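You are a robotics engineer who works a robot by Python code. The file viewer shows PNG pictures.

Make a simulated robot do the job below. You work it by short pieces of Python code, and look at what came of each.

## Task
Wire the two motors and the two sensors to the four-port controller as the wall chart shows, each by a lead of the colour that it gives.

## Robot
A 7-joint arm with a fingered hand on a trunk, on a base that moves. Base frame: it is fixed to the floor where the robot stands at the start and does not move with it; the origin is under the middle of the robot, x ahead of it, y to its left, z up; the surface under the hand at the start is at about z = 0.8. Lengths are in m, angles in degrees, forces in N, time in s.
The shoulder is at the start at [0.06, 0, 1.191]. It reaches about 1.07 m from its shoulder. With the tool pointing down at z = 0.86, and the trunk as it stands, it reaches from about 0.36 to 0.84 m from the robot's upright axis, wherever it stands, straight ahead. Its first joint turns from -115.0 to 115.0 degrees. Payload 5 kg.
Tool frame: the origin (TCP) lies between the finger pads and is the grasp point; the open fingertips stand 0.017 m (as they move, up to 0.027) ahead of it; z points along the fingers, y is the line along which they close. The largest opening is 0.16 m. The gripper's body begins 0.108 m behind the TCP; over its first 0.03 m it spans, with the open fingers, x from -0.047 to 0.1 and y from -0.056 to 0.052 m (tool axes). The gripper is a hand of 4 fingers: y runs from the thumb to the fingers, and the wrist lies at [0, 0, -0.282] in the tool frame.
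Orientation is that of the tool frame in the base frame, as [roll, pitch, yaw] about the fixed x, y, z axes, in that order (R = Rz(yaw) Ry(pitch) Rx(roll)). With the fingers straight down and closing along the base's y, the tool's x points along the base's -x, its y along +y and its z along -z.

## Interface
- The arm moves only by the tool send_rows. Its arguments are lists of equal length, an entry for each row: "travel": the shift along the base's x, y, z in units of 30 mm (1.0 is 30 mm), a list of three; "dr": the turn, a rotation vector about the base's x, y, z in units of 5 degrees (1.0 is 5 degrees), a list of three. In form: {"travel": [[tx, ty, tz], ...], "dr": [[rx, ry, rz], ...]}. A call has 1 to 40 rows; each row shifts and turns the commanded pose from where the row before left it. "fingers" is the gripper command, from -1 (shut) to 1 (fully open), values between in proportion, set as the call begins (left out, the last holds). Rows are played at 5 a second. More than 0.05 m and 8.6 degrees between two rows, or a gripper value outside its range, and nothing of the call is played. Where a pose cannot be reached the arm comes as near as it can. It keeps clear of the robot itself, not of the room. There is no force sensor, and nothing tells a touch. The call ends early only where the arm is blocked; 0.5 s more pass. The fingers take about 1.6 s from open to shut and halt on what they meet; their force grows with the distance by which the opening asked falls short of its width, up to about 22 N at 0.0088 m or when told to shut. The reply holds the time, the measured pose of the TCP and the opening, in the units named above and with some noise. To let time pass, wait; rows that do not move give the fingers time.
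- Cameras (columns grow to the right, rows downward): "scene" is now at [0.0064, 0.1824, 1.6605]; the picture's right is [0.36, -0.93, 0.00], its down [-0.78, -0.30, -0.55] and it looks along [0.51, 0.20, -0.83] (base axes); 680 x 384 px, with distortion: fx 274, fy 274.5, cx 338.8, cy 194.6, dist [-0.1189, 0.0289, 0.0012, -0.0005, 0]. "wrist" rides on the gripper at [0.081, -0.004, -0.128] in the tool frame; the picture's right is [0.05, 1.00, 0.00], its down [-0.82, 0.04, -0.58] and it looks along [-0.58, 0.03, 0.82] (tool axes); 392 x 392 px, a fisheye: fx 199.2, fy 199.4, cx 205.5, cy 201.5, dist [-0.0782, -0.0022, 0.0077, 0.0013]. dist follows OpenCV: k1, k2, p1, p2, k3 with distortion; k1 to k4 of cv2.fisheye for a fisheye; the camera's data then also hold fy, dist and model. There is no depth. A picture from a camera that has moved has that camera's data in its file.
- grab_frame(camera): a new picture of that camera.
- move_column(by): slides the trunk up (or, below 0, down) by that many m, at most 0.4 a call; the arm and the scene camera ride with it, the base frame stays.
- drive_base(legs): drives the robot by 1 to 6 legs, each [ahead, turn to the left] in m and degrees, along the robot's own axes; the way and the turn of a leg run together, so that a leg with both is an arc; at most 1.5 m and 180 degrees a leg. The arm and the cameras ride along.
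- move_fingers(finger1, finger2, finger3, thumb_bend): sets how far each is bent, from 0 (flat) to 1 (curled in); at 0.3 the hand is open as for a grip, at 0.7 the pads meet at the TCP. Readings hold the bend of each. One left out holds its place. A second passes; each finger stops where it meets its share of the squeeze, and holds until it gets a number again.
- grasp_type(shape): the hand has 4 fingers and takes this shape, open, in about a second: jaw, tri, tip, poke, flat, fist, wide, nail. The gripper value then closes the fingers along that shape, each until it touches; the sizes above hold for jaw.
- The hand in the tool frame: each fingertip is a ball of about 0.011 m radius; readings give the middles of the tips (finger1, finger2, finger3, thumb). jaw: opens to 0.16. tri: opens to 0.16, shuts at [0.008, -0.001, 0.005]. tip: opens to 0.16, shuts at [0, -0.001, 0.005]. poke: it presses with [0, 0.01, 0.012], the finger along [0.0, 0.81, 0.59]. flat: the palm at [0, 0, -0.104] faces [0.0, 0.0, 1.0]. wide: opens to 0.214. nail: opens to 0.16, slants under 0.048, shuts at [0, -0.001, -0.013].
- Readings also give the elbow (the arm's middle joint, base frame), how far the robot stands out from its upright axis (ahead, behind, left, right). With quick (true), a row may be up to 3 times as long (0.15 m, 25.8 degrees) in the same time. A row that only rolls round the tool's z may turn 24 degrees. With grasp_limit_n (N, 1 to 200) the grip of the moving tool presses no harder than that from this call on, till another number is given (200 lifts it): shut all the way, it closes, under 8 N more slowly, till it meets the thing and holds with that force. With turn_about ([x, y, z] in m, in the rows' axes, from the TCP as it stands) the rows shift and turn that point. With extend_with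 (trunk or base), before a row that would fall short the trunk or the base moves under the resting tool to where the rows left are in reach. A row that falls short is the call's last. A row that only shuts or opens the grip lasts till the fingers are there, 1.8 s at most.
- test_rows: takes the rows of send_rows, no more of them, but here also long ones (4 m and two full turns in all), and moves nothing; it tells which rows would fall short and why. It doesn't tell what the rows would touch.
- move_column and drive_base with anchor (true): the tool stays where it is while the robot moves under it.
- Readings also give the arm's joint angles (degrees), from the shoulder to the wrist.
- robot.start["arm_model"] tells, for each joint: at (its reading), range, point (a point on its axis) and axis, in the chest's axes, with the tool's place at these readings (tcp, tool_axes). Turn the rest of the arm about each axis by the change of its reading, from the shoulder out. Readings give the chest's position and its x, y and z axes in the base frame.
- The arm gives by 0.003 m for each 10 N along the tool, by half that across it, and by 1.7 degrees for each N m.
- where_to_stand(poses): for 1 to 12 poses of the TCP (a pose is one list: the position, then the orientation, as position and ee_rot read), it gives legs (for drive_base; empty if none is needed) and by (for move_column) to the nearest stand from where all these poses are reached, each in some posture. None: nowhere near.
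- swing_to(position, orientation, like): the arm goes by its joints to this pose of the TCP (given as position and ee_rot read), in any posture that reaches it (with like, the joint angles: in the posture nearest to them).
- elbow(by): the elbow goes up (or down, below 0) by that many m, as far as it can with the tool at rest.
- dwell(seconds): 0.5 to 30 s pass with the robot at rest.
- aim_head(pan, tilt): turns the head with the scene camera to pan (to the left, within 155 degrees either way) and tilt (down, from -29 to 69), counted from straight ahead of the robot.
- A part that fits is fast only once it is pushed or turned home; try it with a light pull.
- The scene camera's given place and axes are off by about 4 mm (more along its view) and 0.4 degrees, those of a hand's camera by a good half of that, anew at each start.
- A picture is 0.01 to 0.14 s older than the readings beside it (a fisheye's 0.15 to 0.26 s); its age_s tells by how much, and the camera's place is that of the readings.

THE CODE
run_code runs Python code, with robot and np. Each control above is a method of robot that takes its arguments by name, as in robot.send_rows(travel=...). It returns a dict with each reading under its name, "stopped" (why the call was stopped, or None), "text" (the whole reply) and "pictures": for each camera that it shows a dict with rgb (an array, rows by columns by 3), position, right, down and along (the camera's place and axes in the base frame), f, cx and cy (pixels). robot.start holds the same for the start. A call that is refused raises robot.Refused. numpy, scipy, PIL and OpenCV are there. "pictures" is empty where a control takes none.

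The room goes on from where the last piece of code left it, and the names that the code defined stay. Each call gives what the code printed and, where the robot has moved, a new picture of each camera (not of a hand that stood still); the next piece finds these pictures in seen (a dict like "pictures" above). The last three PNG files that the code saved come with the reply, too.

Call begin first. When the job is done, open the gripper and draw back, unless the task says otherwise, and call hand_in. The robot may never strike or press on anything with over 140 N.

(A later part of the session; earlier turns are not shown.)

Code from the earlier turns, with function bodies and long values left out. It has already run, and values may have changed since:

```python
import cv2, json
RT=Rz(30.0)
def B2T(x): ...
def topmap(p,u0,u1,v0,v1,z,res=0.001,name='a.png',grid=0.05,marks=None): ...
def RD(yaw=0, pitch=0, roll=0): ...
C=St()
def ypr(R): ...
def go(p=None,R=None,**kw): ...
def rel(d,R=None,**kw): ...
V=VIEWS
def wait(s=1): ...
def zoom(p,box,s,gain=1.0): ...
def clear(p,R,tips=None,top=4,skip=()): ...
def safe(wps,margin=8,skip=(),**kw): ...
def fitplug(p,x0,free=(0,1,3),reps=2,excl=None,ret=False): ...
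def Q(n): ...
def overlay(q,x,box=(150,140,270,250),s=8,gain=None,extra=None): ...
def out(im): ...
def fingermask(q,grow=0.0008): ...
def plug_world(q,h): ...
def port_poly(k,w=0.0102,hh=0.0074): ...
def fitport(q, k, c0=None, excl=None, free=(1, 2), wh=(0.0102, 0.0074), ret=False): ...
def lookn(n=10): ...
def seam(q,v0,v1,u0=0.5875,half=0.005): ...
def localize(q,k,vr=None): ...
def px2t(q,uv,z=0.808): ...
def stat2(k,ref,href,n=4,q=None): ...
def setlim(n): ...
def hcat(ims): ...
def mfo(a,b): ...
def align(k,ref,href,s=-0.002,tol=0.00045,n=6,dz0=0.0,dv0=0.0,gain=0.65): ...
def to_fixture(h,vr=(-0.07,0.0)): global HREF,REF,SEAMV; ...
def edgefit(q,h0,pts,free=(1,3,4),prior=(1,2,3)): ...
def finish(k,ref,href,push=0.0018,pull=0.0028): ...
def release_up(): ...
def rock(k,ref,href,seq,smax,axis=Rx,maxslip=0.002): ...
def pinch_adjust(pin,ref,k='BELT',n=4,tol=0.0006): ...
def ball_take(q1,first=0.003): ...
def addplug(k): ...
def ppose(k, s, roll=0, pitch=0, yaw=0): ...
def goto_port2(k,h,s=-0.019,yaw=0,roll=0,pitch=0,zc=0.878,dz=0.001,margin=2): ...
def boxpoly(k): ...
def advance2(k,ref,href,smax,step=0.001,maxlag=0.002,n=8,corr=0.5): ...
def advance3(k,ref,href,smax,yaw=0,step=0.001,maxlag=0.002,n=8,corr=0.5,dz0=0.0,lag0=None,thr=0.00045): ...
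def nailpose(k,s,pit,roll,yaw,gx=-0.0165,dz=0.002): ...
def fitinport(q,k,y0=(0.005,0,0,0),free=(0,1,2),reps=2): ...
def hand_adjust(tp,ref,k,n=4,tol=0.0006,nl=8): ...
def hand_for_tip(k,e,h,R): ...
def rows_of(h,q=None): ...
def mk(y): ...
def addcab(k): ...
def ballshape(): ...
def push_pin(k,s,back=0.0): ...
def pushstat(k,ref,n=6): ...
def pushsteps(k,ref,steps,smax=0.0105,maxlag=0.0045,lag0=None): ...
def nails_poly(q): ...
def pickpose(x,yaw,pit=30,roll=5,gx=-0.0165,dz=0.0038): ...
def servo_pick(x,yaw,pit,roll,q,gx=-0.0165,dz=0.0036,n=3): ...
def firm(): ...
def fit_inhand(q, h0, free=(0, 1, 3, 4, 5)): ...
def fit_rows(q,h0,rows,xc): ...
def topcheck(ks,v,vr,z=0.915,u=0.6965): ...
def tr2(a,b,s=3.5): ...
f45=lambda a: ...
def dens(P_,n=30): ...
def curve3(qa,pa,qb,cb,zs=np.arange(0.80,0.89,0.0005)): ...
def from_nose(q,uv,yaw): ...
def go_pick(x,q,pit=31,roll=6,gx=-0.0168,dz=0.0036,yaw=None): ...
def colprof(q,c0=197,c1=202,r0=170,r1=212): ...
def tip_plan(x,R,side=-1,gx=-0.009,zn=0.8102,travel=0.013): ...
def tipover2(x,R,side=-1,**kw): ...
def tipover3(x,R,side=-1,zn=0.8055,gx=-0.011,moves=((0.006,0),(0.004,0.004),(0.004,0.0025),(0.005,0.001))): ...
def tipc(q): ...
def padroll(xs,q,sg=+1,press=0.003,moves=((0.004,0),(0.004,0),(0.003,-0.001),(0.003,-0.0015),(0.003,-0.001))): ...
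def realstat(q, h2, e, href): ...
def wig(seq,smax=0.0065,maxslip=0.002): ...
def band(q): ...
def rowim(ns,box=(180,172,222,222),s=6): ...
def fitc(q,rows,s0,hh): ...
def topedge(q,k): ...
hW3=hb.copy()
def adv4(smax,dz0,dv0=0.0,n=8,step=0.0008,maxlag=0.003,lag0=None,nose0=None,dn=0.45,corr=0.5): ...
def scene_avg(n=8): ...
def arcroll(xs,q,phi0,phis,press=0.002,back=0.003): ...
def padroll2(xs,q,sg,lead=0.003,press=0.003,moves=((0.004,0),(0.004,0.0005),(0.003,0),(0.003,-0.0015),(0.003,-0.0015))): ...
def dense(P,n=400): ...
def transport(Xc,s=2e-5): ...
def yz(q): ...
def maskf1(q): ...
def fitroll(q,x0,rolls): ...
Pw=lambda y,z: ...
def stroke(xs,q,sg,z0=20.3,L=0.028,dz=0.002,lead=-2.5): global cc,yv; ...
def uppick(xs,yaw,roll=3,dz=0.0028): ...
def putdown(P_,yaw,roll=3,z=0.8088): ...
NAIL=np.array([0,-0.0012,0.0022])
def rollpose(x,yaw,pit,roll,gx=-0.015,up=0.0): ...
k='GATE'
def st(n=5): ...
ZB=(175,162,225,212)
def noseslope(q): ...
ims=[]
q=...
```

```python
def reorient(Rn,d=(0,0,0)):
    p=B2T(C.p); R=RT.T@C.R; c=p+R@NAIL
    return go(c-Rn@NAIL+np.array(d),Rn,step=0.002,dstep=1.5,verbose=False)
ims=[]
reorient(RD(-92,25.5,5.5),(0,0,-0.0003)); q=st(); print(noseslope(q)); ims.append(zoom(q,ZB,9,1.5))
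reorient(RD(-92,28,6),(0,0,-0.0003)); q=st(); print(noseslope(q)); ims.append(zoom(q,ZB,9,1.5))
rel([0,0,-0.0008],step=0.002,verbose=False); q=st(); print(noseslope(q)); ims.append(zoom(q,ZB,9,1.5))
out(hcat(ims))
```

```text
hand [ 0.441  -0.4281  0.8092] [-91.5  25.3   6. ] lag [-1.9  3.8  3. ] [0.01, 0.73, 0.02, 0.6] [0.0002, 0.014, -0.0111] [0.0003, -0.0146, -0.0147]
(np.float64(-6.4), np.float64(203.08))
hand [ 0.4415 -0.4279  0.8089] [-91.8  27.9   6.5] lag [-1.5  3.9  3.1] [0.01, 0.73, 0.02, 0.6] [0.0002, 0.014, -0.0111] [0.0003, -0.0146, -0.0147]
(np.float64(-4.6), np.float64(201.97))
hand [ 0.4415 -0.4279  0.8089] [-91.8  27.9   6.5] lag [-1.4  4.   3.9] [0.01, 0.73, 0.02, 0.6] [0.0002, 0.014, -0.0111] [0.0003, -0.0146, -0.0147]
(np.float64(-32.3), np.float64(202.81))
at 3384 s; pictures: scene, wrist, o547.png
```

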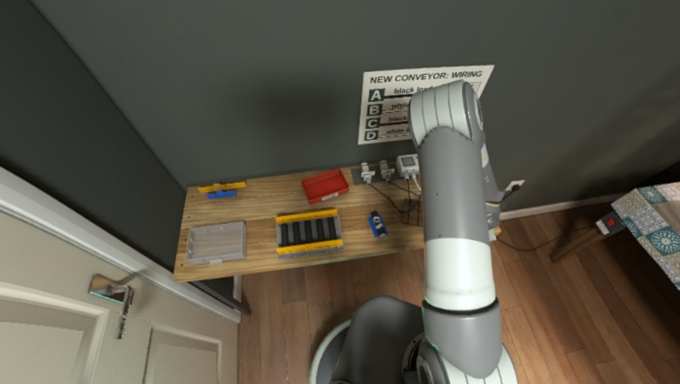

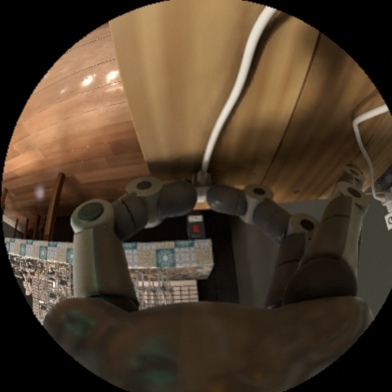

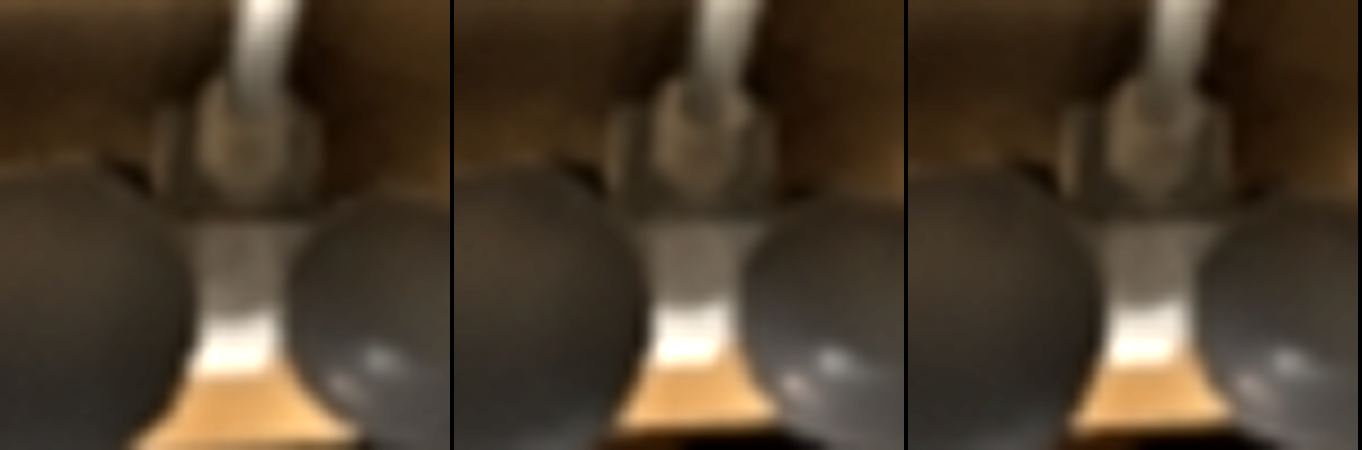

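```python
ims=[]
setlim(12); wait(0.8); q=st(); ims.append(zoom(q,ZB,9,1.5))
setlim(200); wait(1.0); q=st(); ims.append(zoom(q,ZB,9,1.5))
rel([0,0,0.008],step=0.002,verbose=False); q=st(); ims.append(zoom(q,ZB,9,1.5))
rel([0,0,0.016],step=0.004,verbose=False); q=st(12); ims.append(zoom(q,ZB,9,1.5))
out(hcat(ims))
xw=plug_world(q,hW3); xf,rms,fv=fitplug(q,xw,free=(0,2,3,4,5),excl=fingermask(q,0.0008)); print(np.round(xw,4),np.round(xf,4),round(rms,2)); print(C.last['joints'] if 'joints' in C.last else list(C.last))
```

```text
lim 12 [0.0, 0.73, 0.01, 0.6] [[0.0301, 0.1269, -0.0171], [0.0002, 0.014, -0.0111], [-0.03, 0.1249, -0.0156], [0.0003, -0.0146, -0.0147]]
w 0.1297 bend [0.0, 0.73, 0.01, 0.6] tips [[0.0292, 0.1257, -0.0156], [0.0002, 0.014, -0.0111], [-0.03, 0.1259, -0.0163], [0.0003, -0.0146, -0.0147]]
hand [ 0.4415 -0.4279  0.8089] [-91.8  27.9   6.5] lag [-1.4  3.9  3.9] [0.0, 0.73, 0.01, 0.6] [0.0002, 0.014, -0.0111] [0.0003, -0.0146, -0.0147]
lim 200 [0.0, 0.73, 0.01, 0.6] [[0.0292, 0.1257, -0.0156], [0.0002, 0.014, -0.0111], [-0.03, 0.1259, -0.0163], [0.0003, -0.0146, -0.0147]]
w 0.1297 bend [0.0, 0.73, 0.01, 0.6] tips [[0.0292, 0.1257, -0.0156], [0.0002, 0.014, -0.0111], [-0.03, 0.1259, -0.0163], [0.0003, -0.0146, -0.0147]]
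hand [ 0.4415 -0.4279  0.8089] [-91.8  27.9   6.5] lag [-1.4  3.9  3.9] [0.0, 0.73, 0.01, 0.6] [0.0002, 0.014, -0.0111] [0.0003, -0.0146, -0.0147]
hand [ 0.4413 -0.4289  0.8145] [-91.8  27.9   6.5] lag [-1.6  2.9  1.5] [0.0, 0.73, 0.01, 0.6] [0.0002, 0.014, -0.0111] [0.0003, -0.0146, -0.0147]
hand [ 0.4414 -0.4277  0.8328] [-91.8  27.9   6.6] lag [-1.6  4.1  3.7] [0.0, 0.73, 0.01, 0.6] [0.0002, 0.014, -0.0111] [0.0003, -0.0146, -0.0147]
[  0.4405  -0.4454   0.8285 -91.9167   1.2293   4.5544] [  0.441   -0.4454   0.8267 -91.867   -6.814    2.9138] 16.09
['stopped', 'text', 'clock', 'position', 'ee_rot', 'grip_width', 'shape', 'bend', 'fingertips', 'joint angles', 'elbow', 'trunk travel left (down, up)', 'robot x, y, heading', 'stands out', 'chest position', 'chest axes', 'head pan, tilt', 'pictures']
at 3391 s; pictures: scene, wrist, o548.png
```

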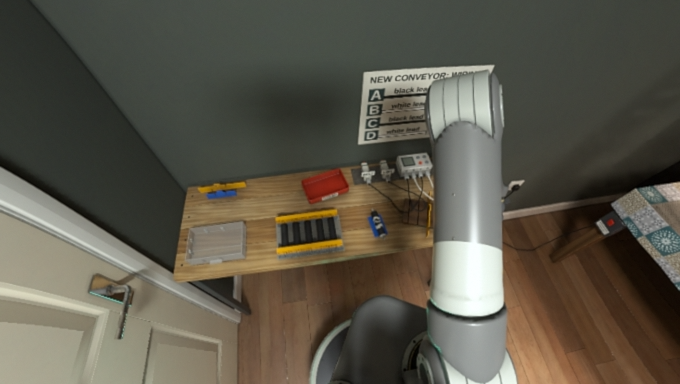

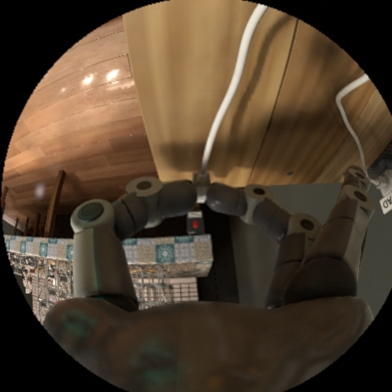

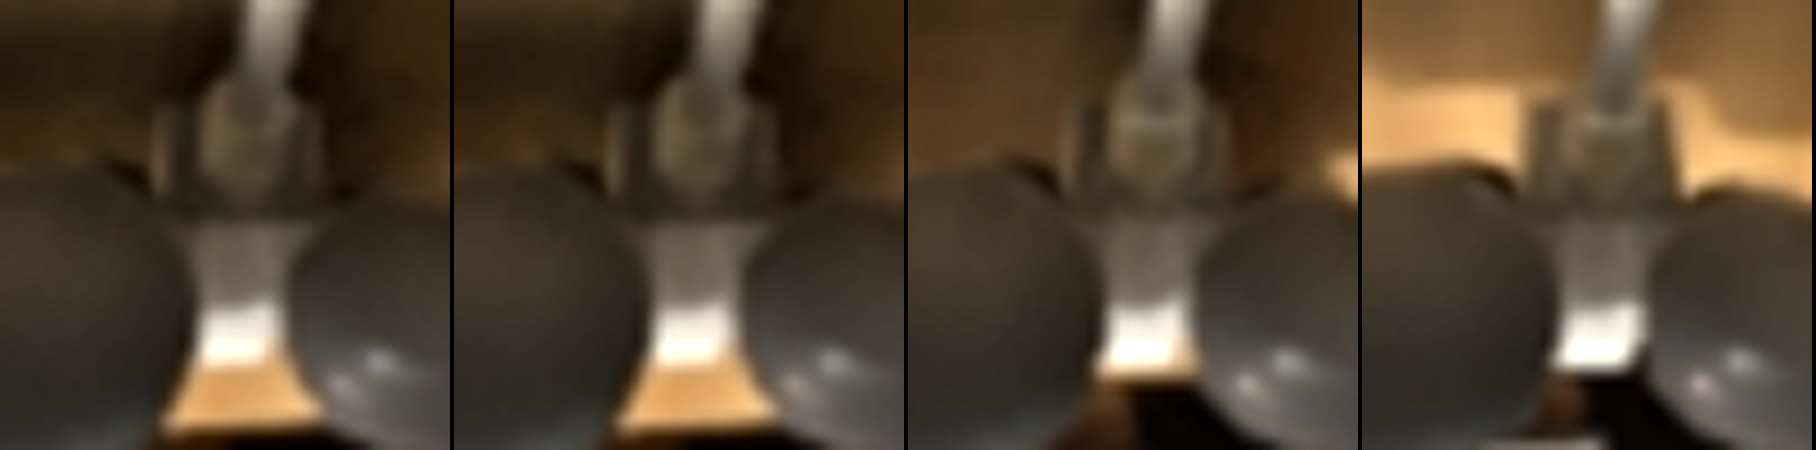

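```python
names=list(V)[-14:]
def flow(a,b,box):
    A=a['rgb'].astype(np.float32).mean(2)[box[1]:box[3],box[0]:box[2]]; B=b['rgb'].astype(np.float32).mean(2)[box[1]:box[3],box[0]:box[2]]
    A=np.log(A+5);B=np.log(B+5); A=A-cv2.GaussianBlur(A,(0,0),3); B=B-cv2.GaussianBlur(B,(0,0),3)
    w=np.eye(2,3,dtype=np.float32)
    try: cv2.findTransformECC(A,B,w,cv2.MOTION_TRANSLATION,(3,50,1e-5),None,3)
    except Exception as e: return None
    return np.round(w[:,2],2)
ref=Q(names[0])
for nm in names:
    qq=Q(nm); print(nm,np.round(qq['hand'][0][2],4),np.round(ypr(qq['hand'][1])[1]),'thDIP',flow(ref,qq,(131,179,154,192)),'thPIP',flow(ref,qq,(76,202,106,224)),'f2DIP',flow(ref,qq,(248,185,269,198)),'f2PIP',flow(ref,qq,(296,216,316,232)))
print(C.last['joint angles'],C.last['text'])
```

```text
v1421 0.8113 23.0 thDIP [0. 0.] thPIP [-0.  0.] f2DIP [0. 0.] f2PIP [-0. -0.]
v1422 0.8112 23.0 thDIP [0.07 0.  ] thPIP [ 0.01 -0.01] f2DIP [ 0.06 -0.05] f2PIP [0.05 0.03]
v1423 0.8112 23.0 thDIP [ 0.07 -0.02] thPIP [-0.02  0.01] f2DIP [ 0.05 -0.05] f2PIP [0.05 0.02]
v1424 0.811 23.0 thDIP [ 0.08 -0.01] thPIP [0.02 0.01] f2DIP [ 0.21 -0.03] f2PIP [0.11 0.04]
v1425 0.8107 23.0 thDIP [ 0.67 -0.14] thPIP [ 0.48 -0.07] f2DIP [0.94 0.15] f2PIP [0.7  0.18]
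v1426 0.8102 23.0 thDIP [ 0.96 -0.12] thPIP [ 0.67 -0.17] f2DIP [1.63 0.11] f2PIP [1.06 0.25]
v1427 0.8099 23.0 thDIP [ 1.06 -0.07] thPIP [ 0.66 -0.16] f2DIP [1.86 0.21] f2PIP [1.42 0.33]
v1428 0.8092 25.0 thDIP [1.16 0.03] thPIP [ 0.61 -0.11] f2DIP [2.09 0.25] f2PIP [1.48 0.32]
v1429 0.8089 28.0 thDIP [ 1.19 -0.05] thPIP [ 0.64 -0.06] f2DIP [2.15 0.27] f2PIP [1.53 0.38]
v1430 0.8089 28.0 thDIP [ 1.28 -0.01] thPIP [ 0.68 -0.07] f2DIP [2.32 0.33] f2PIP [1.6  0.43]
v1431 0.8089 28.0 thDIP [ 1.26 -0.  ] thPIP [ 0.67 -0.08] f2DIP [2.35 0.3 ] f2PIP [1.66 0.35]
v1432 0.8089 28.0 thDIP [ 1.25 -0.02] thPIP [ 0.68 -0.08] f2DIP [2.34 0.32] f2PIP [1.63 0.38]
v1433 0.8145 28.0 thDIP [1.25 0.01] thPIP [ 0.7  -0.07] f2DIP [2.19 0.36] f2PIP [1.62 0.37]
v1434 0.8328 28.0 thDIP [1.22 0.07] thPIP [ 0.7  -0.07] f2DIP [2.26 0.35] f2PIP [1.49 0.33]
[-26.3, 52.1, -36.8, 118.8, -64.4, -6.2, 47.6] clock: 3391.2
position: [0.5964, -0.1499, 0.8329]
ee_rot: [172.6, 27.7, 114.7]
grip_width: 0.1297
shape: fingers
bend: [0.0, 0.73, 0.01, 0.6]
fingertips: [[0.0292, 0.1257, -0.0156], [0.0002, 0.014, -0.0111], [-0.03, 0.1259, -0.0163], [0.0003, -0.0146, -0.0147]]
joint angles: [-26.3, 52.1, -36.8, 118.8, -64.4, -6.2, 47.6]
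elbow: [0.3618, 0.1176, 1.4039]
trunk travel left (down, up): [-0.8, 0.19]
robot x, y, heading: [-0.0014, -0.0001, 0.1]
stands out: [0.73, 0.302, 0.345, 0.345]
chest position: [0.0011, 0.0, 1.1914]
chest axes: [[1.0, 0.0, -0.0001], [0.0, 1.0, -0.0001], [0.0001, 0.0001, 1.0]]
head pan, tilt: [21.2, 56.5]
at 3391 s; pictures: none, as the robot has not moved
```

```python
qb=q
L=firm(); q=L[-1]
out(hcat([zoom(a,ZB,9,1.5) for a in [qb]+L]))
for qq in L: print('thDIP',flow(qb,qq,(131,179,154,192)),'f2DIP',flow(qb,qq,(248,185,269,198)))
xw=plug_world(q,hW3); xf,rms,fv=fitplug(q,xw,free=(0,2,3,4,5),excl=fingermask(q,0.0008)); print(np.round(xw,4),np.round(xf,4),round(rms,2))
print(colprof(q,198,203,168,210))
```

```text
f -1 w 0.0039 bend [0.19, 0.73, 0.2, 0.6] tips [[0.0296, 0.1034, -0.0004], [-0.0003, 0.0138, -0.011], [-0.031, 0.1027, 0.0001], [-0.0003, -0.0156, -0.0127]] 
f -1 w 0.0029 bend [0.26, 0.73, 0.27, 0.6] tips [[0.0295, 0.0947, 0.0044], [-0.0003, 0.0138, -0.011], [-0.0301, 0.095, 0.0041], [-0.0003, -0.0156, -0.0127]] 
{'finger1': 0.0, 'finger3': 0.0} w 0.1264 bend [0.03, 0.73, 0.02, 0.6] tips [[0.0293, 0.1228, -0.0134], [-0.0003, 0.0138, -0.011], [-0.0303, 0.1246, -0.0151], [-0.0003, -0.0156, -0.0127]] 
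w 0.1276 bend [0.01, 0.73, 0.0, 0.6] tips [[0.0295, 0.1241, -0.0141], [-0.0003, 0.0138, -0.011], [-0.0304, 0.1249, -0.0155], [-0.0003, -0.0156, -0.0127]]
thDIP [ 0.09 -0.04] f2DIP [-0.63 -0.28]
thDIP [ 0.11 -0.05] f2DIP [-0.65 -0.28]
[  0.4405  -0.4454   0.8285 -91.9174   1.2299   4.5555] [  0.4408  -0.4454   0.8278 -91.5654  -0.9931   2.0556] 17.68
168:63 169:63 170:64 171:63 172:63 173:65 174:73 175:81 176:68 177:61 178:61 179:61 180:60 181:54 182:49 183:45 184:44 185:49 186:53 187:56 188:58 189:60 190:62 191:64 192:66 193:69 194:74 195:89 196:120 197:146 198:159 199:170 200:193 201:190 202:135 203:56 204:11 205:12 206:11 207:10 208:9 209:14
at 3397 s; pictures: scene, wrist, o549.png
```

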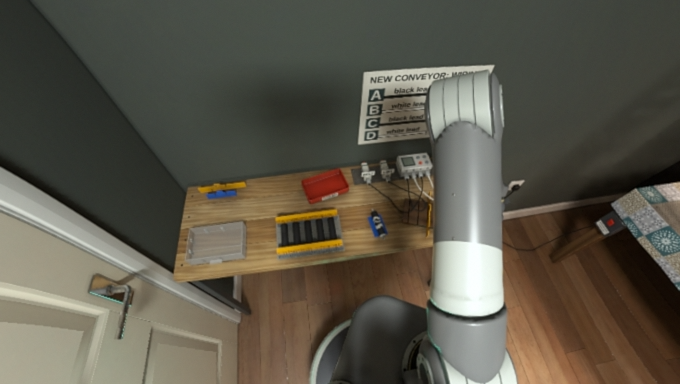

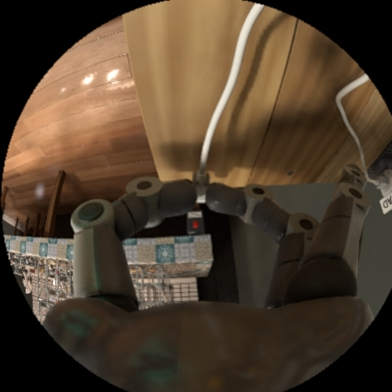

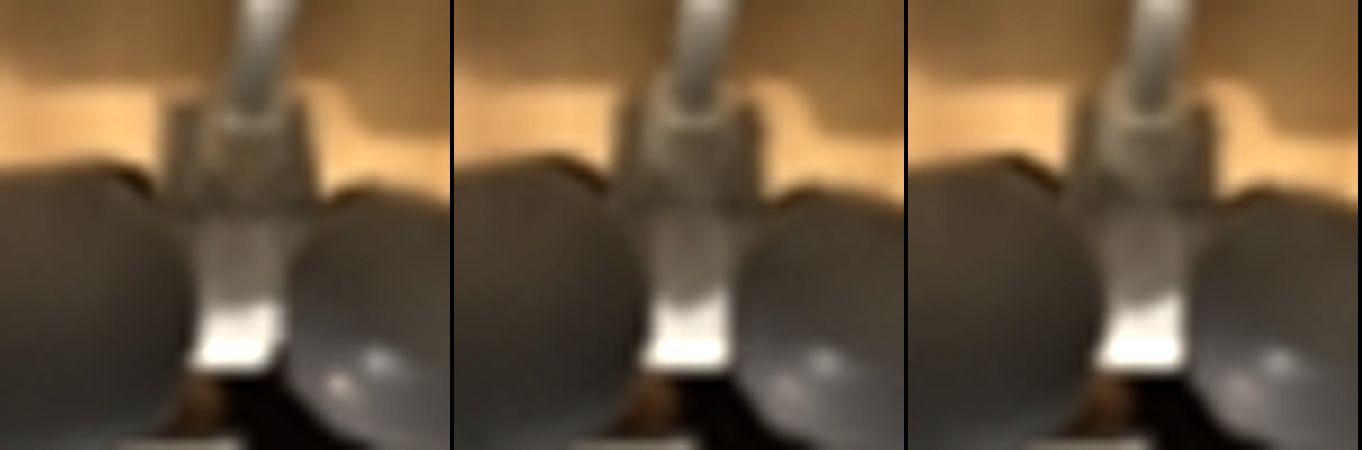

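```python
qh=q
safe([([0.445,-0.44,0.85],RD(-90,24,5),0.005),([0.46,-0.445,0.875],RD(-82,22,5),0.006)],margin=5,dstep=2)
safe([([0.53,-0.445,0.885],RD(-50,23,5),0.007),([0.58,-0.425,0.89],RD(-25,25,5),0.007)],margin=5,dstep=3)
safe([([0.615,-0.375,0.885],RD(-2,27,5),0.006)],margin=5,dstep=3)
q=lookn(8)
out(hcat([zoom(q,ZB,12,1.4),zoom(scene_avg(3),(390,130,510,250),5,1.2)]))
```

```text
clear [(22.4, 'f1', 'cb5'), (28.9, 'f1', 'cb4')]
t 3399.5 uvz [ 0.4601 -0.4421  0.8785] ypr [-81.7  22.3   5.7] cmd [ 0.46  -0.445  0.875] w 0.1277 J [13.0, 38.1, 3.2, 115.6, -69.0, 15.5, 10.4] stop None
clear [(39.6, 'f1', 'cb5'), (45.0, 'f1', 'cb4')]
t 3403.8 uvz [ 0.5799 -0.4219  0.8914] ypr [-24.7  25.    5.4] cmd [ 0.58  -0.425  0.89 ] w 0.1277 J [44.2, 52.7, 43.0, 102.6, -64.8, 23.7, -67.5] stop None
clear [(41.8, 'thtip', 'cb5'), (41.9, 'thtip', 'cb6')]
t 3406.4 uvz [ 0.6124 -0.3713  0.8865] ypr [-1.6 26.9  5.4] cmd [ 0.615 -0.375  0.885] w 0.1277 J [48.7, 62.5, 54.6, 98.9, -63.7, 31.9, -98.2] stop None
at 3407 s; pictures: scene, wrist, o550.png
```

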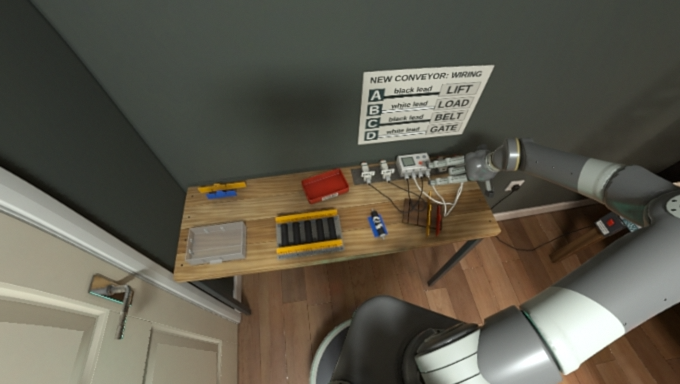

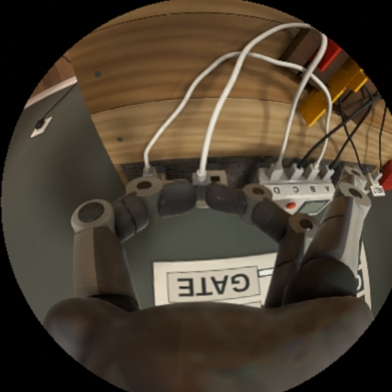

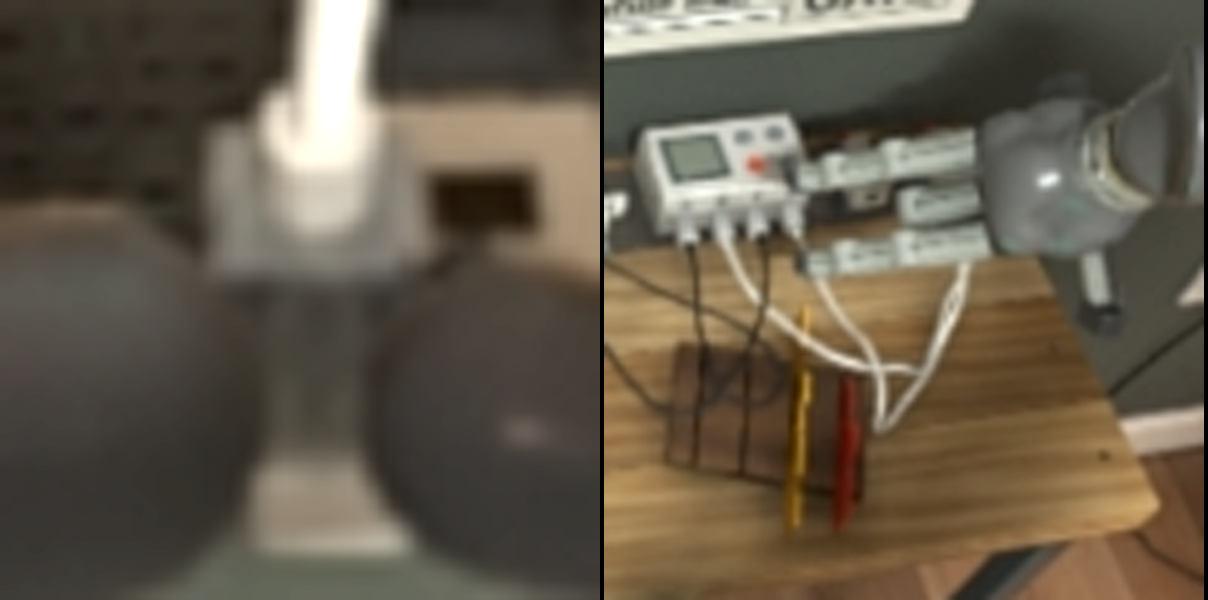

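```python
print(colprof(q,199,204,168,208)); print(colprof(q,193,196,168,188))
h=fit_rows(qh,hW3,[202.3,200.0,185.0,172.6],200.9); h[5]=-4
xw=plug_world(q,h); xf,rms,fv=fitplug(q,xw,free=(1,2,3,4,5),excl=fingermask(q,0.0008)); print(np.round(xw,4),np.round(xf,4),round(rms,2))
for s in (-0.02,0,0.003,0.0085):
  for yaw,roll in((3,4),(3,6),(4,5),(5,6),(5,8)):
    R=RD(yaw,27,roll); P_=hand_for_tip(k,[s,0,0],h,R)
    print(s,yaw,roll,clear(P_,R,top=3))
out(overlay(q,xw,(175,162,225,212),12))
```

```text
168:167 169:171 170:176 171:176 172:177 173:179 174:181 175:175 176:151 177:140 178:140 179:140 180:132 181:109 182:93 183:90 184:79 185:62 186:50 187:46 188:46 189:46 190:46 191:47 192:47 193:48 194:49 195:50 196:51 197:51 198:55 199:63 200:78 201:93 202:99 203:98 204:96 205:95 206:104 207:109
168:31 169:32 170:28 171:33 172:63 173:85 174:93 175:94 176:94 177:93 178:90 179:88 180:87 181:86 182:86 183:86 184:74 185:55 186:43 187:42
[ 13.6  -0.3 -12.    0.  -24.8  -2. ] [ 0.05 -0.27 -0.32  0.58 -0.  ]
[ 0.6308 -0.3721  0.8823 -1.812   2.1873  1.544 ] [ 0.6308 -0.372   0.8824 -2.3911  3.2058  1.6493] 8.09
-0.02 3 4 [(3.0, 'f1', 'cb1'), (4.5, 'th', 'cb6'), (7.0, 'th', 'cb5')]
-0.02 3 6 [(3.1, 'th', 'cb6'), (5.7, 'f1', 'cb1'), (6.0, 'th', 'cb5')]
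-0.02 4 5 [(3.8, 'th', 'cb6'), (4.4, 'f1', 'cb1'), (7.0, 'th', 'cb5')]
-0.02 5 6 [(3.1, 'th', 'cb6'), (5.9, 'f1', 'cb1'), (7.1, 'th', 'cb5')]
-0.02 5 8 [(1.6, 'th', 'cb6'), (6.2, 'th', 'cb5'), (9.2, 'f1', 'cb1')]
0 3 4 [(-1.9, 'f1', 'cb0'), (-1.3, 'f1', 'cb1'), (5.2, 'f3', 'ctrl')]
0 3 6 [(2.4, 'f1', 'cb0'), (2.8, 'f1', 'cb1'), (7.4, 'f3', 'ctrl')]
0 4 5 [(0.2, 'f1', 'cb0'), (0.3, 'f1', 'cb1'), (8.0, 'f3', 'ctrl')]
0 5 6 [(2.4, 'f1', 'cb1'), (2.6, 'f1', 'cb0'), (10.8, 'f3', 'ctrl')]
0 5 8 [(6.7, 'f1', 'cb1'), (6.9, 'f1', 'cb0'), (9.6, 'th', 'cb6')]
0.003 3 4 [(-1.9, 'f1', 'cb0'), (-0.0, 'f1', 'cb1'), (2.5, 'f3', 'ctrl')]
0.003 3 6 [(2.4, 'f1', 'cb0'), (3.6, 'f1', 'cb1'), (5.1, 'f3', 'ctrl')]
0.003 4 5 [(0.2, 'f1', 'cb0'), (0.8, 'f1', 'cb1'), (5.4, 'f3', 'ctrl')]
0.003 5 6 [(2.4, 'f1', 'cb0'), (2.4, 'f1', 'cb1'), (8.3, 'f3', 'ctrl')]
0.003 5 8 [(6.7, 'f1', 'cb0'), (6.7, 'f1', 'cb1'), (10.8, 'th', 'cb6')]
0.0085 3 4 [(-1.9, 'f1', 'cb0'), (-1.7, 'f3', 'ctrl'), (3.2, 'f1', 'cb1')]
0.0085 3 6 [(1.9, 'f3', 'ctrl'), (2.4, 'f1', 'cb0'), (6.0, 'f1', 'cb1')]
0.0085 4 5 [(0.2, 'f1', 'cb0'), (1.3, 'f3', 'ctrl'), (2.9, 'f1', 'cb1')]
0.0085 5 6 [(2.4, 'f1', 'cb0'), (3.5, 'f1', 'cb1'), (4.2, 'f3', 'ctrl')]
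0.0085 5 8 [(6.7, 'f1', 'cb0'), (7.5, 'f1', 'cb1'), (7.6, 'f3', 'ctrl')]
at 3407 s; pictures: o551.png
```

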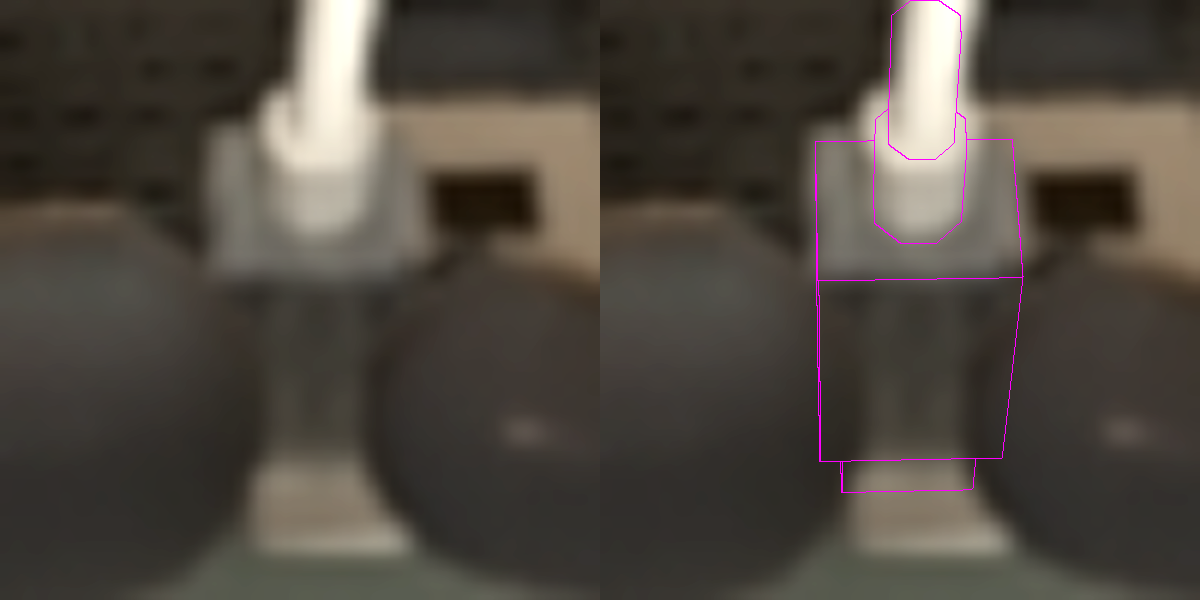

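```python
R=RD(3,26,5); P_=hand_for_tip(k,[-0.017,0,0.0],h,R); print(P_)
safe([(P_+[-0.003,0,0.02],R,0.005),(P_,R,0.004)],margin=1,dstep=3)
q=lookn(20)
im=topmap(q,0.54,0.64,-0.42,-0.26,0.8,res=0.0002,name=None,grid=0.02); out(im)
for vr in((-0.335,-0.295),(-0.375,-0.355),(-0.33,-0.30)): print(vr,seam(q,*vr))
print(fitport(q,k,excl=fingermask(q),ret=True))
out(zoom(q,(165,160,235,250),9,1.6))
```

```text
[ 0.6338 -0.3535  0.8407]
clear [(3.9, 'f1', 'cb1'), (5.3, 'th', 'cb6')]
t 3410.1 uvz [ 0.6325 -0.3496  0.8436] ypr [ 3.3 26.   5.4] cmd [ 0.6338 -0.3535  0.8407] w 0.1277 J [44.0, 67.6, 52.4, 95.0, -65.1, 32.0, -101.9] stop None
(-0.335, -0.295) (0.5883599198939147, 8.762953954025657e-05)
(-0.375, -0.355) (0.5883417486957051, 2.2280582584244257e-05)
(-0.33, -0.3) (0.5883711159081725, 4.121859498731898e-05)
(array([ 0.6776, -0.3534,  0.8359]), array([0.014 , 0.0077]), np.float64(7.337503341113067))
at 3411 s; pictures: scene, wrist, o552.png, o553.png
```

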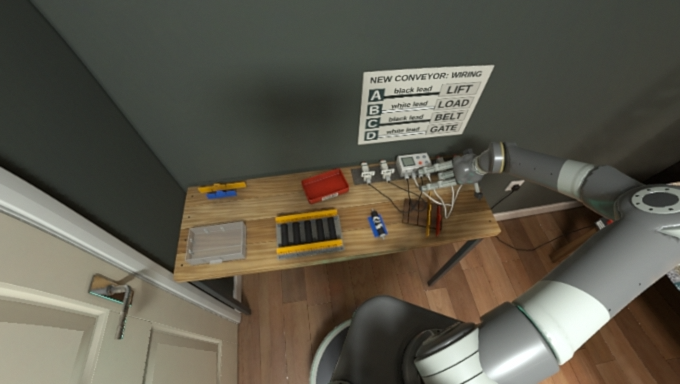

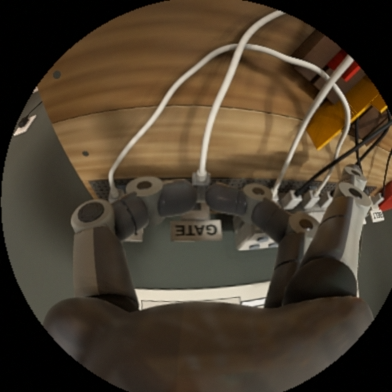

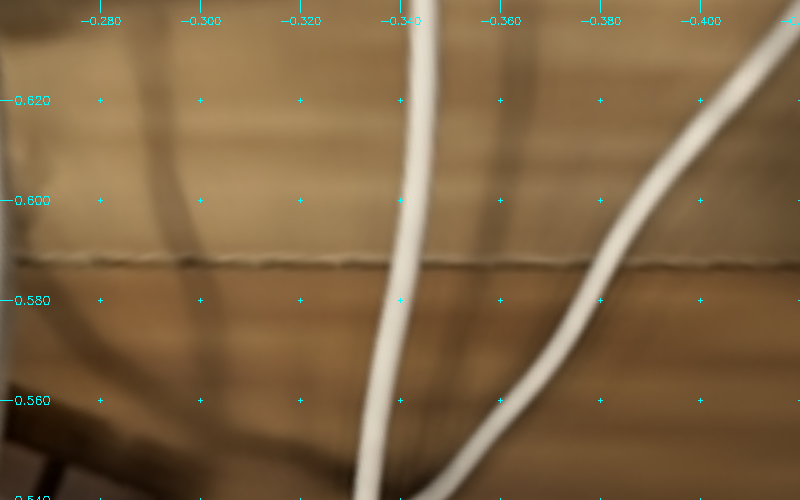

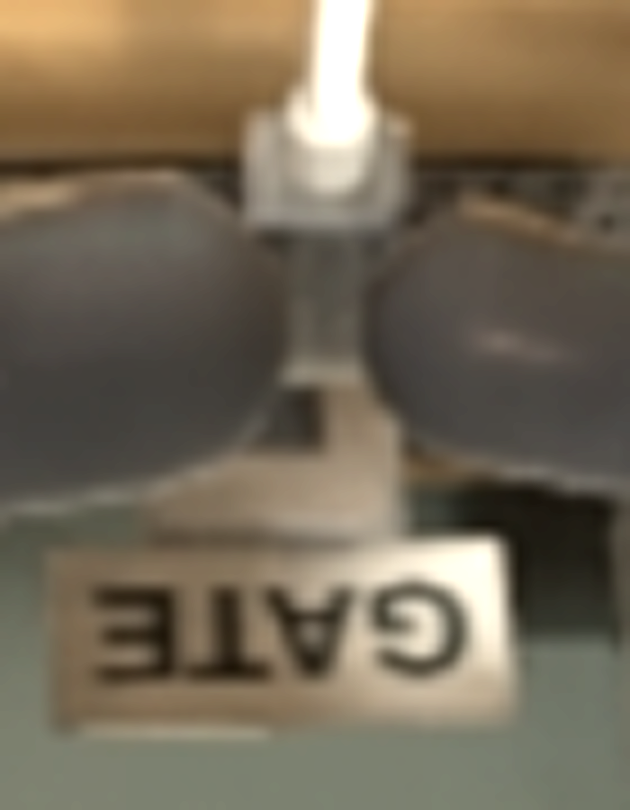

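```python
rel(P_+[-0.002,0,-0.001]-q['hand'][0],step=0.002,verbose=False); q=lookn(20); print(q['hand'][0])
SEAMV=[(-0.333,-0.30)]
print(fitport(q,k,excl=fingermask(q),ret=True))
REF=localize(q,k,vr=(-0.333,-0.30)); HREF=(q,h)
r=stat2(k,REF,HREF,q=q)
out(overlay(REF,plug_world(REF,h),(175,162,225,228),11,extra=[port_poly(k)]))
```

```text
[ 0.6326 -0.3519  0.8402]
(array([ 0.6776, -0.3518,  0.8365]), array([0.0109, 0.0082]), np.float64(6.345282264498268))
localize d [-1.03 -0.4  -0.01] seam sd 0.04
s -19.2 dv 1.3 dz -0.5 | h [13.6 -0.3] 0.0 | lag [-1.3  4.1  3.6] | trk [-1.  -0.4 -0. ] 0.2 w 0.1277
at 3412 s; pictures: scene, wrist, o554.png
```

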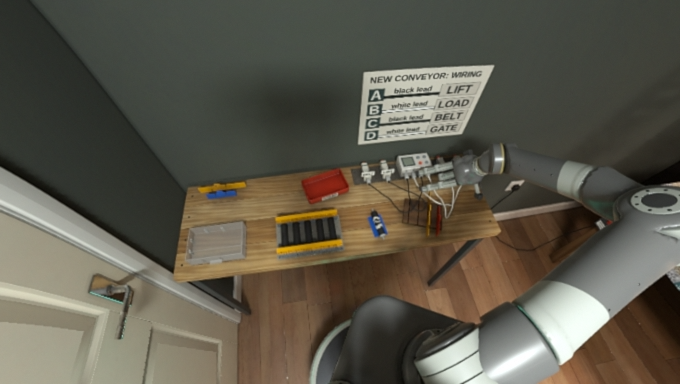

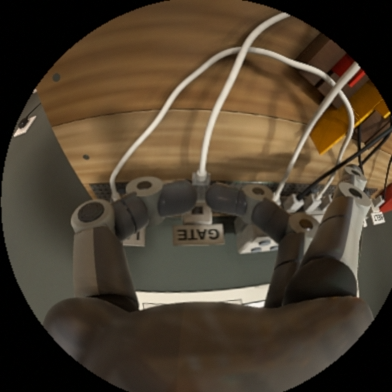

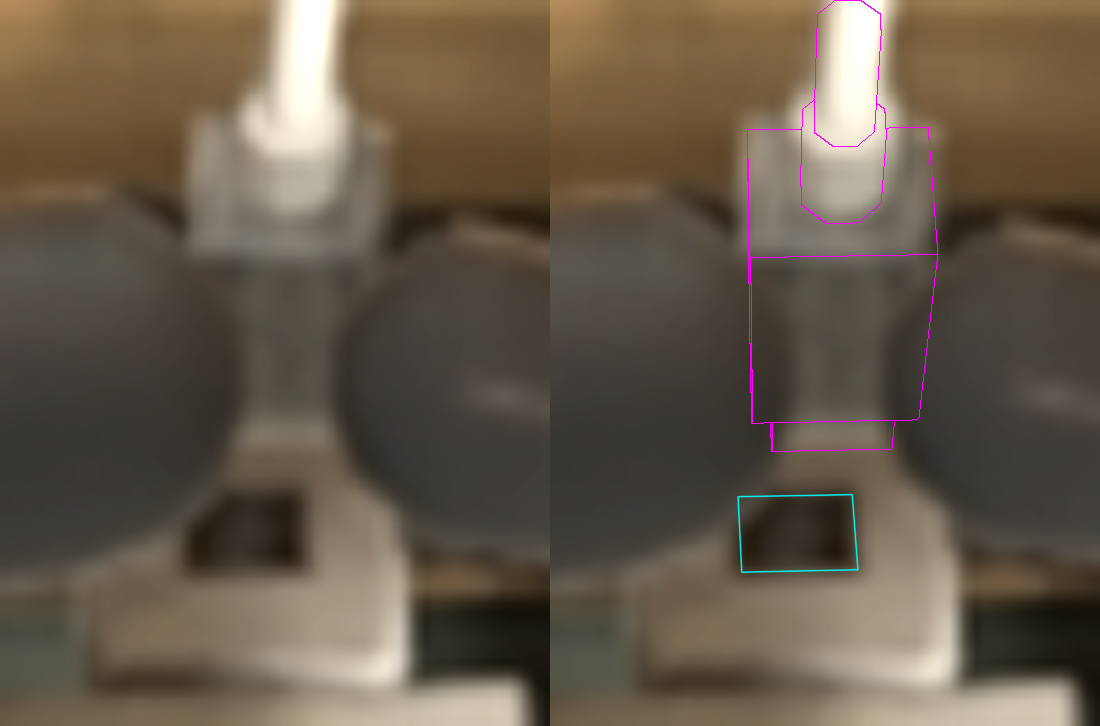

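```python
L=align(k,REF,HREF,s=-0.008,dz0=0.0005,n=6); a=overlay(L[-1][0],plug_world(*L[-1][:2]),(182,180,220,220),10,gain=2.0,extra=[port_poly(k)]); print(band(L[-1][0]))
L=align(k,REF,HREF,s=-0.004,dz0=0.0005,n=5); b=overlay(L[-1][0],plug_world(*L[-1][:2]),(182,180,220,220),10,gain=2.0,extra=[port_poly(k)]); print(band(L[-1][0]))
out(hcat([a,b]))
```

```text
s -19.2 dv 1.3 dz -0.5 | h [13.6 -0.3] 0.8 | lag [-1.3  4.1  3.6] | trk [-1.  -0.4  0. ] 1.1 w 0.1277
s -14.7 dv -0.2 dz -1.1 | h [13.4 -0.3] 2.9 | lag [-2.6  3.4  2.5] | trk [-0.5  0.1 -0.1] 4.0 w 0.1277
s -7.9 dv -1.0 dz -0.6 | h [13.3 -0.3] 4.9 | lag [-1.7  2.6  2. ] | trk [-0.8 -0.1  0.2] 4.9 w 0.1277
s -7.6 dv 0.0 dz -0.7 | h [13.4 -0.3] 4.7 | lag [-1.5  2.9  1.2] | trk [-0.6 -0.4  0.2] 4.8 w 0.1277
s -8.8 dv 0.1 dz 1.3 | h [13.2 -0.3] 5.0 | lag [-2.5  3.   2.5] | trk [-0.6 -0.4  0.4] 4.0 w 0.1277
s -8.0 dv 0.3 dz 1.2 | h [13.3 -0.3] 5.2 | lag [-1.8  3.3  2.9] | trk [-1.1 -0.9 -0.3] 3.9 w 0.1277
s -8.0 dv 0.3 dz 1.2 | h [13.3 -0.3] 5.1 | lag [-1.8  3.5  3.3] | trk [-1.1 -0.9 -0.2] 4.0 w 0.1277
(np.float64(202.5), np.float64(206.65), array([56, 56, 57, 62, 71, 71, 53, 23, 14, 18, 31, 50, 61, 67, 71, 71, 72, 75]))
s -8.0 dv 0.4 dz 1.2 | h [13.3 -0.3] 5.1 | lag [-1.8  3.6  3.3] | trk [-1.1 -0.9 -0.3] 4.0 w 0.1277
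s -3.5 dv -0.5 dz 0.7 | h [13.4 -0.3] 6.2 | lag [-1.4  2.9  3.2] | trk [-0.4 -0.3  0.5] 4.7 w 0.1277
s -3.4 dv 0.3 dz 0.6 | h [13.3 -0.3] 6.0 | lag [-1.2  3.4  3.2] | trk [-0.8  0.3  0.5] 4.6 w 0.1277
(np.float64(202.35), np.float64(205.85), array([53, 53, 54, 57, 64, 64, 46, 18, 15, 29, 38, 42, 45, 50, 54, 55, 57, 64]))
at 3423 s; pictures: scene, wrist, o555.png
```

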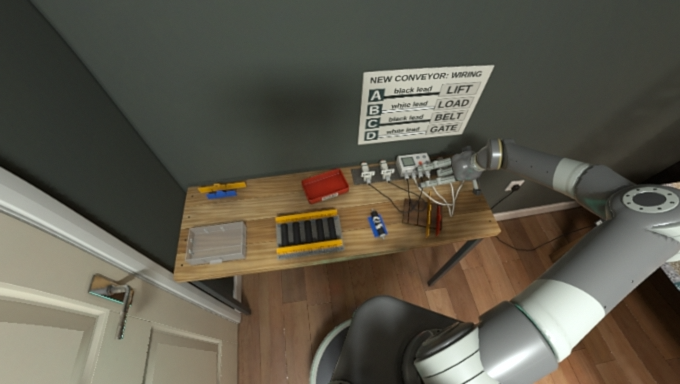

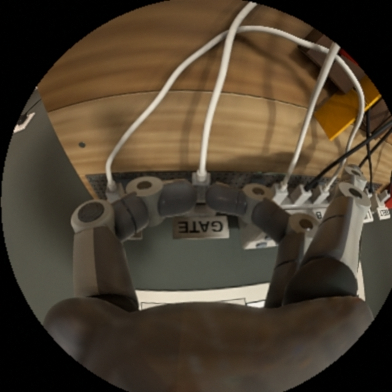

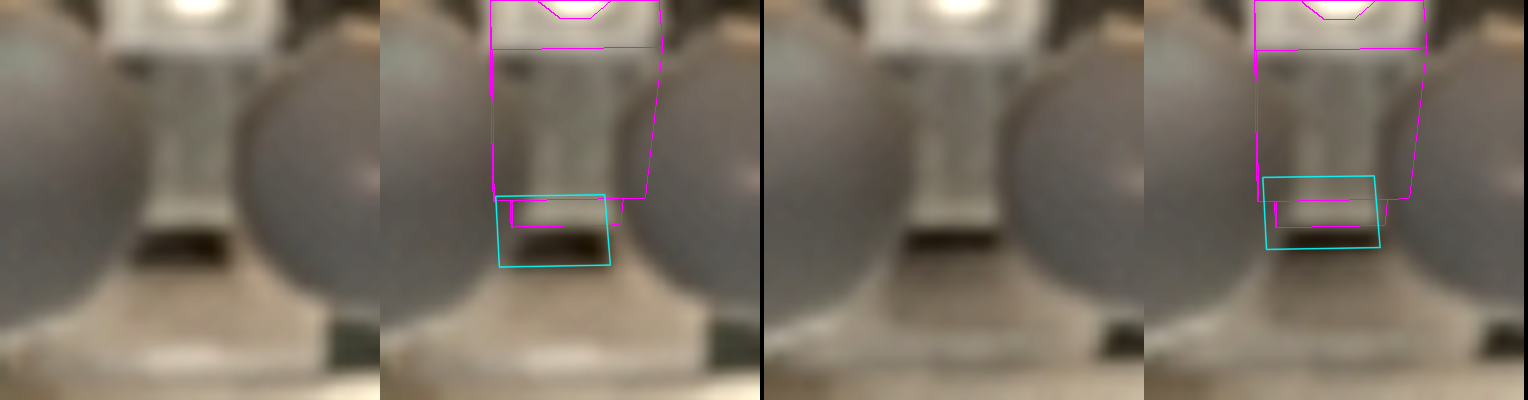

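```python
L=adv4(0.003,0.0006,n=9,maxlag=0.003)
out(hcat([zoom(l[0],(182,168,220,216),7,2.0) for l in L[-6:]]))
```

```text
s -3.4 dv 0.3 dz 0.6 | h [13.4 -0.3] 6.2 | lag [-1.3  3.4  3.1] | trk [-0.9  0.3  0.4] 4.8 w 0.1277
s -3.4 dv 0.3 dz 0.6 | h [13.4 -0.3] 6.1 | lag [-2.   3.4  3.1] | trk [-0.9  0.3  0.4] 4.8 w 0.1277
     202.35 [52 51 52 55 61 62 46 18 15 28 37 41 45 50 53 54 56 64]
s -2.2 dv 0.3 dz 0.4 | h [13.4 -0.2] 5.8 | lag [-1.7  3.3  2.9] | trk [-0.4  0.  -0.3] 4.8 w 0.1277
     202.3 [52 52 52 56 62 64 46 18 18 31 39 42 45 50 53 55 57 64]
s -1.2 dv 0.1 dz 0.1 | h [13.3 -0.3] 6.1 | lag [-1.4  3.1  2.7] | trk [-0.3 -0.9  0.5] 4.6 w 0.1277
     202.3 [51 50 51 54 59 61 44 18 21 32 38 39 42 46 49 51 54 57]
s -1.2 dv -1.1 dz 1.2 | h [13.5 -0.3] 6.1 | lag [-2.4  2.   3.4] | trk [-0.2 -0.   0.6] 4.7 w 0.1277
     202.3 [51 51 51 54 59 60 45 23 29 36 38 39 42 46 48 49 56 60]
s 0.0 dv 0.3 dz 0.6 | h [13.4 -0.3] 6.0 | lag [-1.9  2.8  3.2] | trk [-0.2 -0.8  0.1] 4.6 w 0.1277
     202.35 [52 51 52 55 60 62 48 26 29 35 37 39 42 45 47 52 61 63]
s 0.2 dv 0.4 dz 0.7 | h [13.5 -0.2] 5.9 | lag [-2.6  2.8  3.2] | trk [-0.1 -0.7  0.2] 4.6 w 0.1277
     202.35 [48 48 48 51 56 58 45 24 27 31 33 35 38 40 43 47 55 58]
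s 1.2 dv 0.2 dz 0.4 | h [13.3 -0.3] 6.2 | lag [-2.2  2.9  3. ] | trk [-0.1 -0.3  0.2] 4.6 w 0.1277
     202.35 [48 47 48 51 56 58 46 27 28 32 34 35 37 39 46 56 59 59]
s 2.2 dv -0.0 dz 1.3 | h [13.3 -0.2] 6.1 | lag [-2.   2.6  3.9] | trk [-0.8 -1.   0. ] 4.6 w 0.1277
     202.45 [46 45 45 48 53 53 43 26 23 26 28 29 32 41 51 55 55 55]
s 3.3 dv 0.1 dz 1.1 | h [13.2 -0.2] 6.2 | lag [-1.6  2.8  4.1] | trk [-1.3 -0.6 -0.1] 5.0 w 0.1277
     202.4 [42 41 42 45 49 49 40 26 24 27 30 30 32 41 49 52 48 51]
reached
at 3431 s; pictures: scene, wrist, o556.png
```

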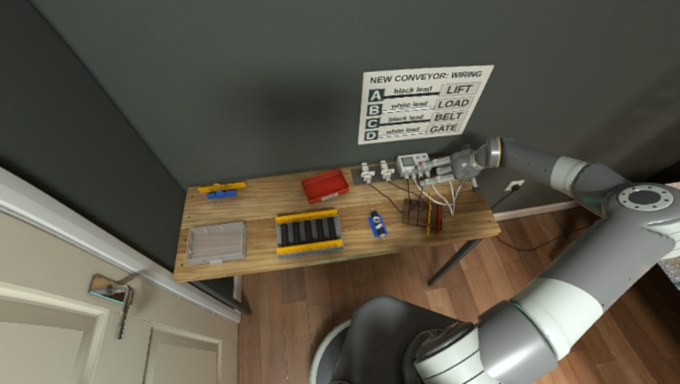

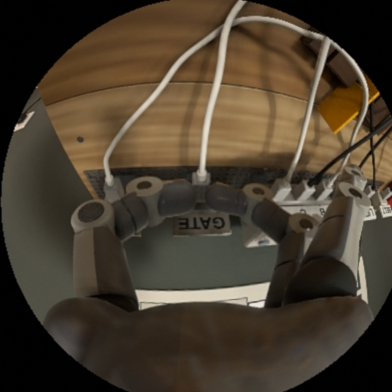

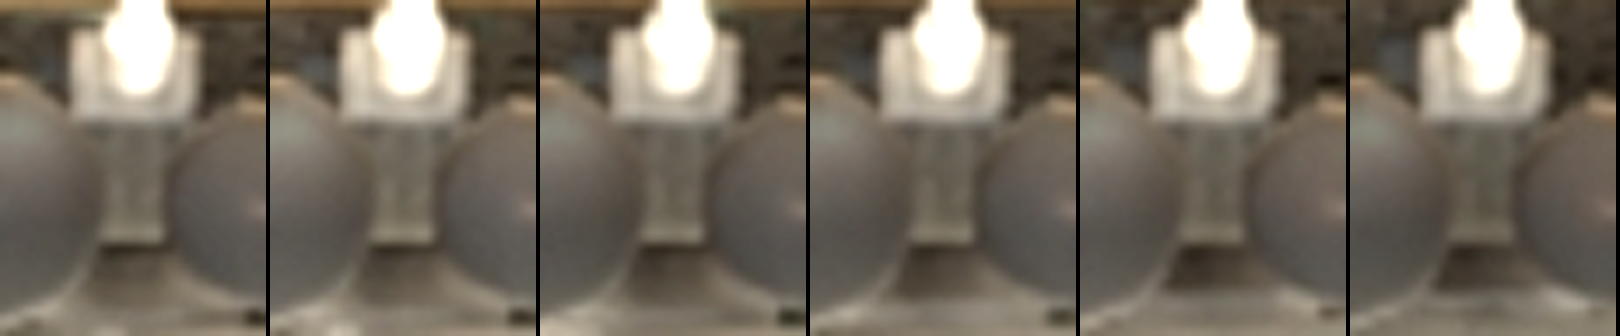

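```python
rel([-0.002,0,0],step=0.002,verbose=False)
h=h+np.array([-0.0017,0.00007,0.0025,0,0,0]); HREF=(HREF[0],h)
L=align(k,REF,HREF,s=-0.002,dz0=0.0002,n=6); print(band(L[-1][0]))
out(overlay(L[-1][0],plug_world(*L[-1][:2]),(182,180,220,220),12,gain=2.2,extra=[port_poly(k)]))
```

```text
s -0.8 dv 0.4 dz 2.5 | h [11.5 -0.3] 7.2 | lag [-1.2  3.4  3.9] | trk [-0.8 -0.1 -0.2] 5.0 w 0.1277
s -1.3 dv -0.3 dz 0.8 | h [11.7 -0.2] 6.6 | lag [-1.7  3.   3.7] | trk [-0.6 -0.8  0.2] 5.1 w 0.1277
s -1.3 dv -0.3 dz 0.9 | h [11.6 -0.3] 6.7 | lag [-1.7  2.8  4.2] | trk [-0.6 -0.8  0.2] 5.1 w 0.1277
s -2.3 dv -0.1 dz 0.7 | h [11.5 -0.3] 6.7 | lag [-2.6  2.8  4.5] | trk [-0.2 -0.2  0.5] 4.6 w 0.1277
s -2.3 dv 0.8 dz -0.6 | h [11.4 -0.3] 7.6 | lag [-2.5  3.7  3.5] | trk [-0.2  0.1  0.3] 4.6 w 0.1277
s -2.2 dv -0.2 dz -0.6 | h [11.6 -0.3] 7.3 | lag [-2.5  3.2  2.9] | trk [-1.2 -1.1 -0.6] 4.8 w 0.1277
s -2.1 dv -0.2 dz 0.2 | h [11.5 -0.3] 6.9 | lag [-2.4  3.2  3.2] | trk [-0.4 -0.7 -0.1] 4.5 w 0.1277
(np.float64(202.4), np.float64(205.75), array([47, 47, 47, 51, 56, 58, 43, 16, 13, 25, 34, 38, 41, 44, 47, 48, 50, 58]))
at 3438 s; pictures: scene, wrist, o557.png
```

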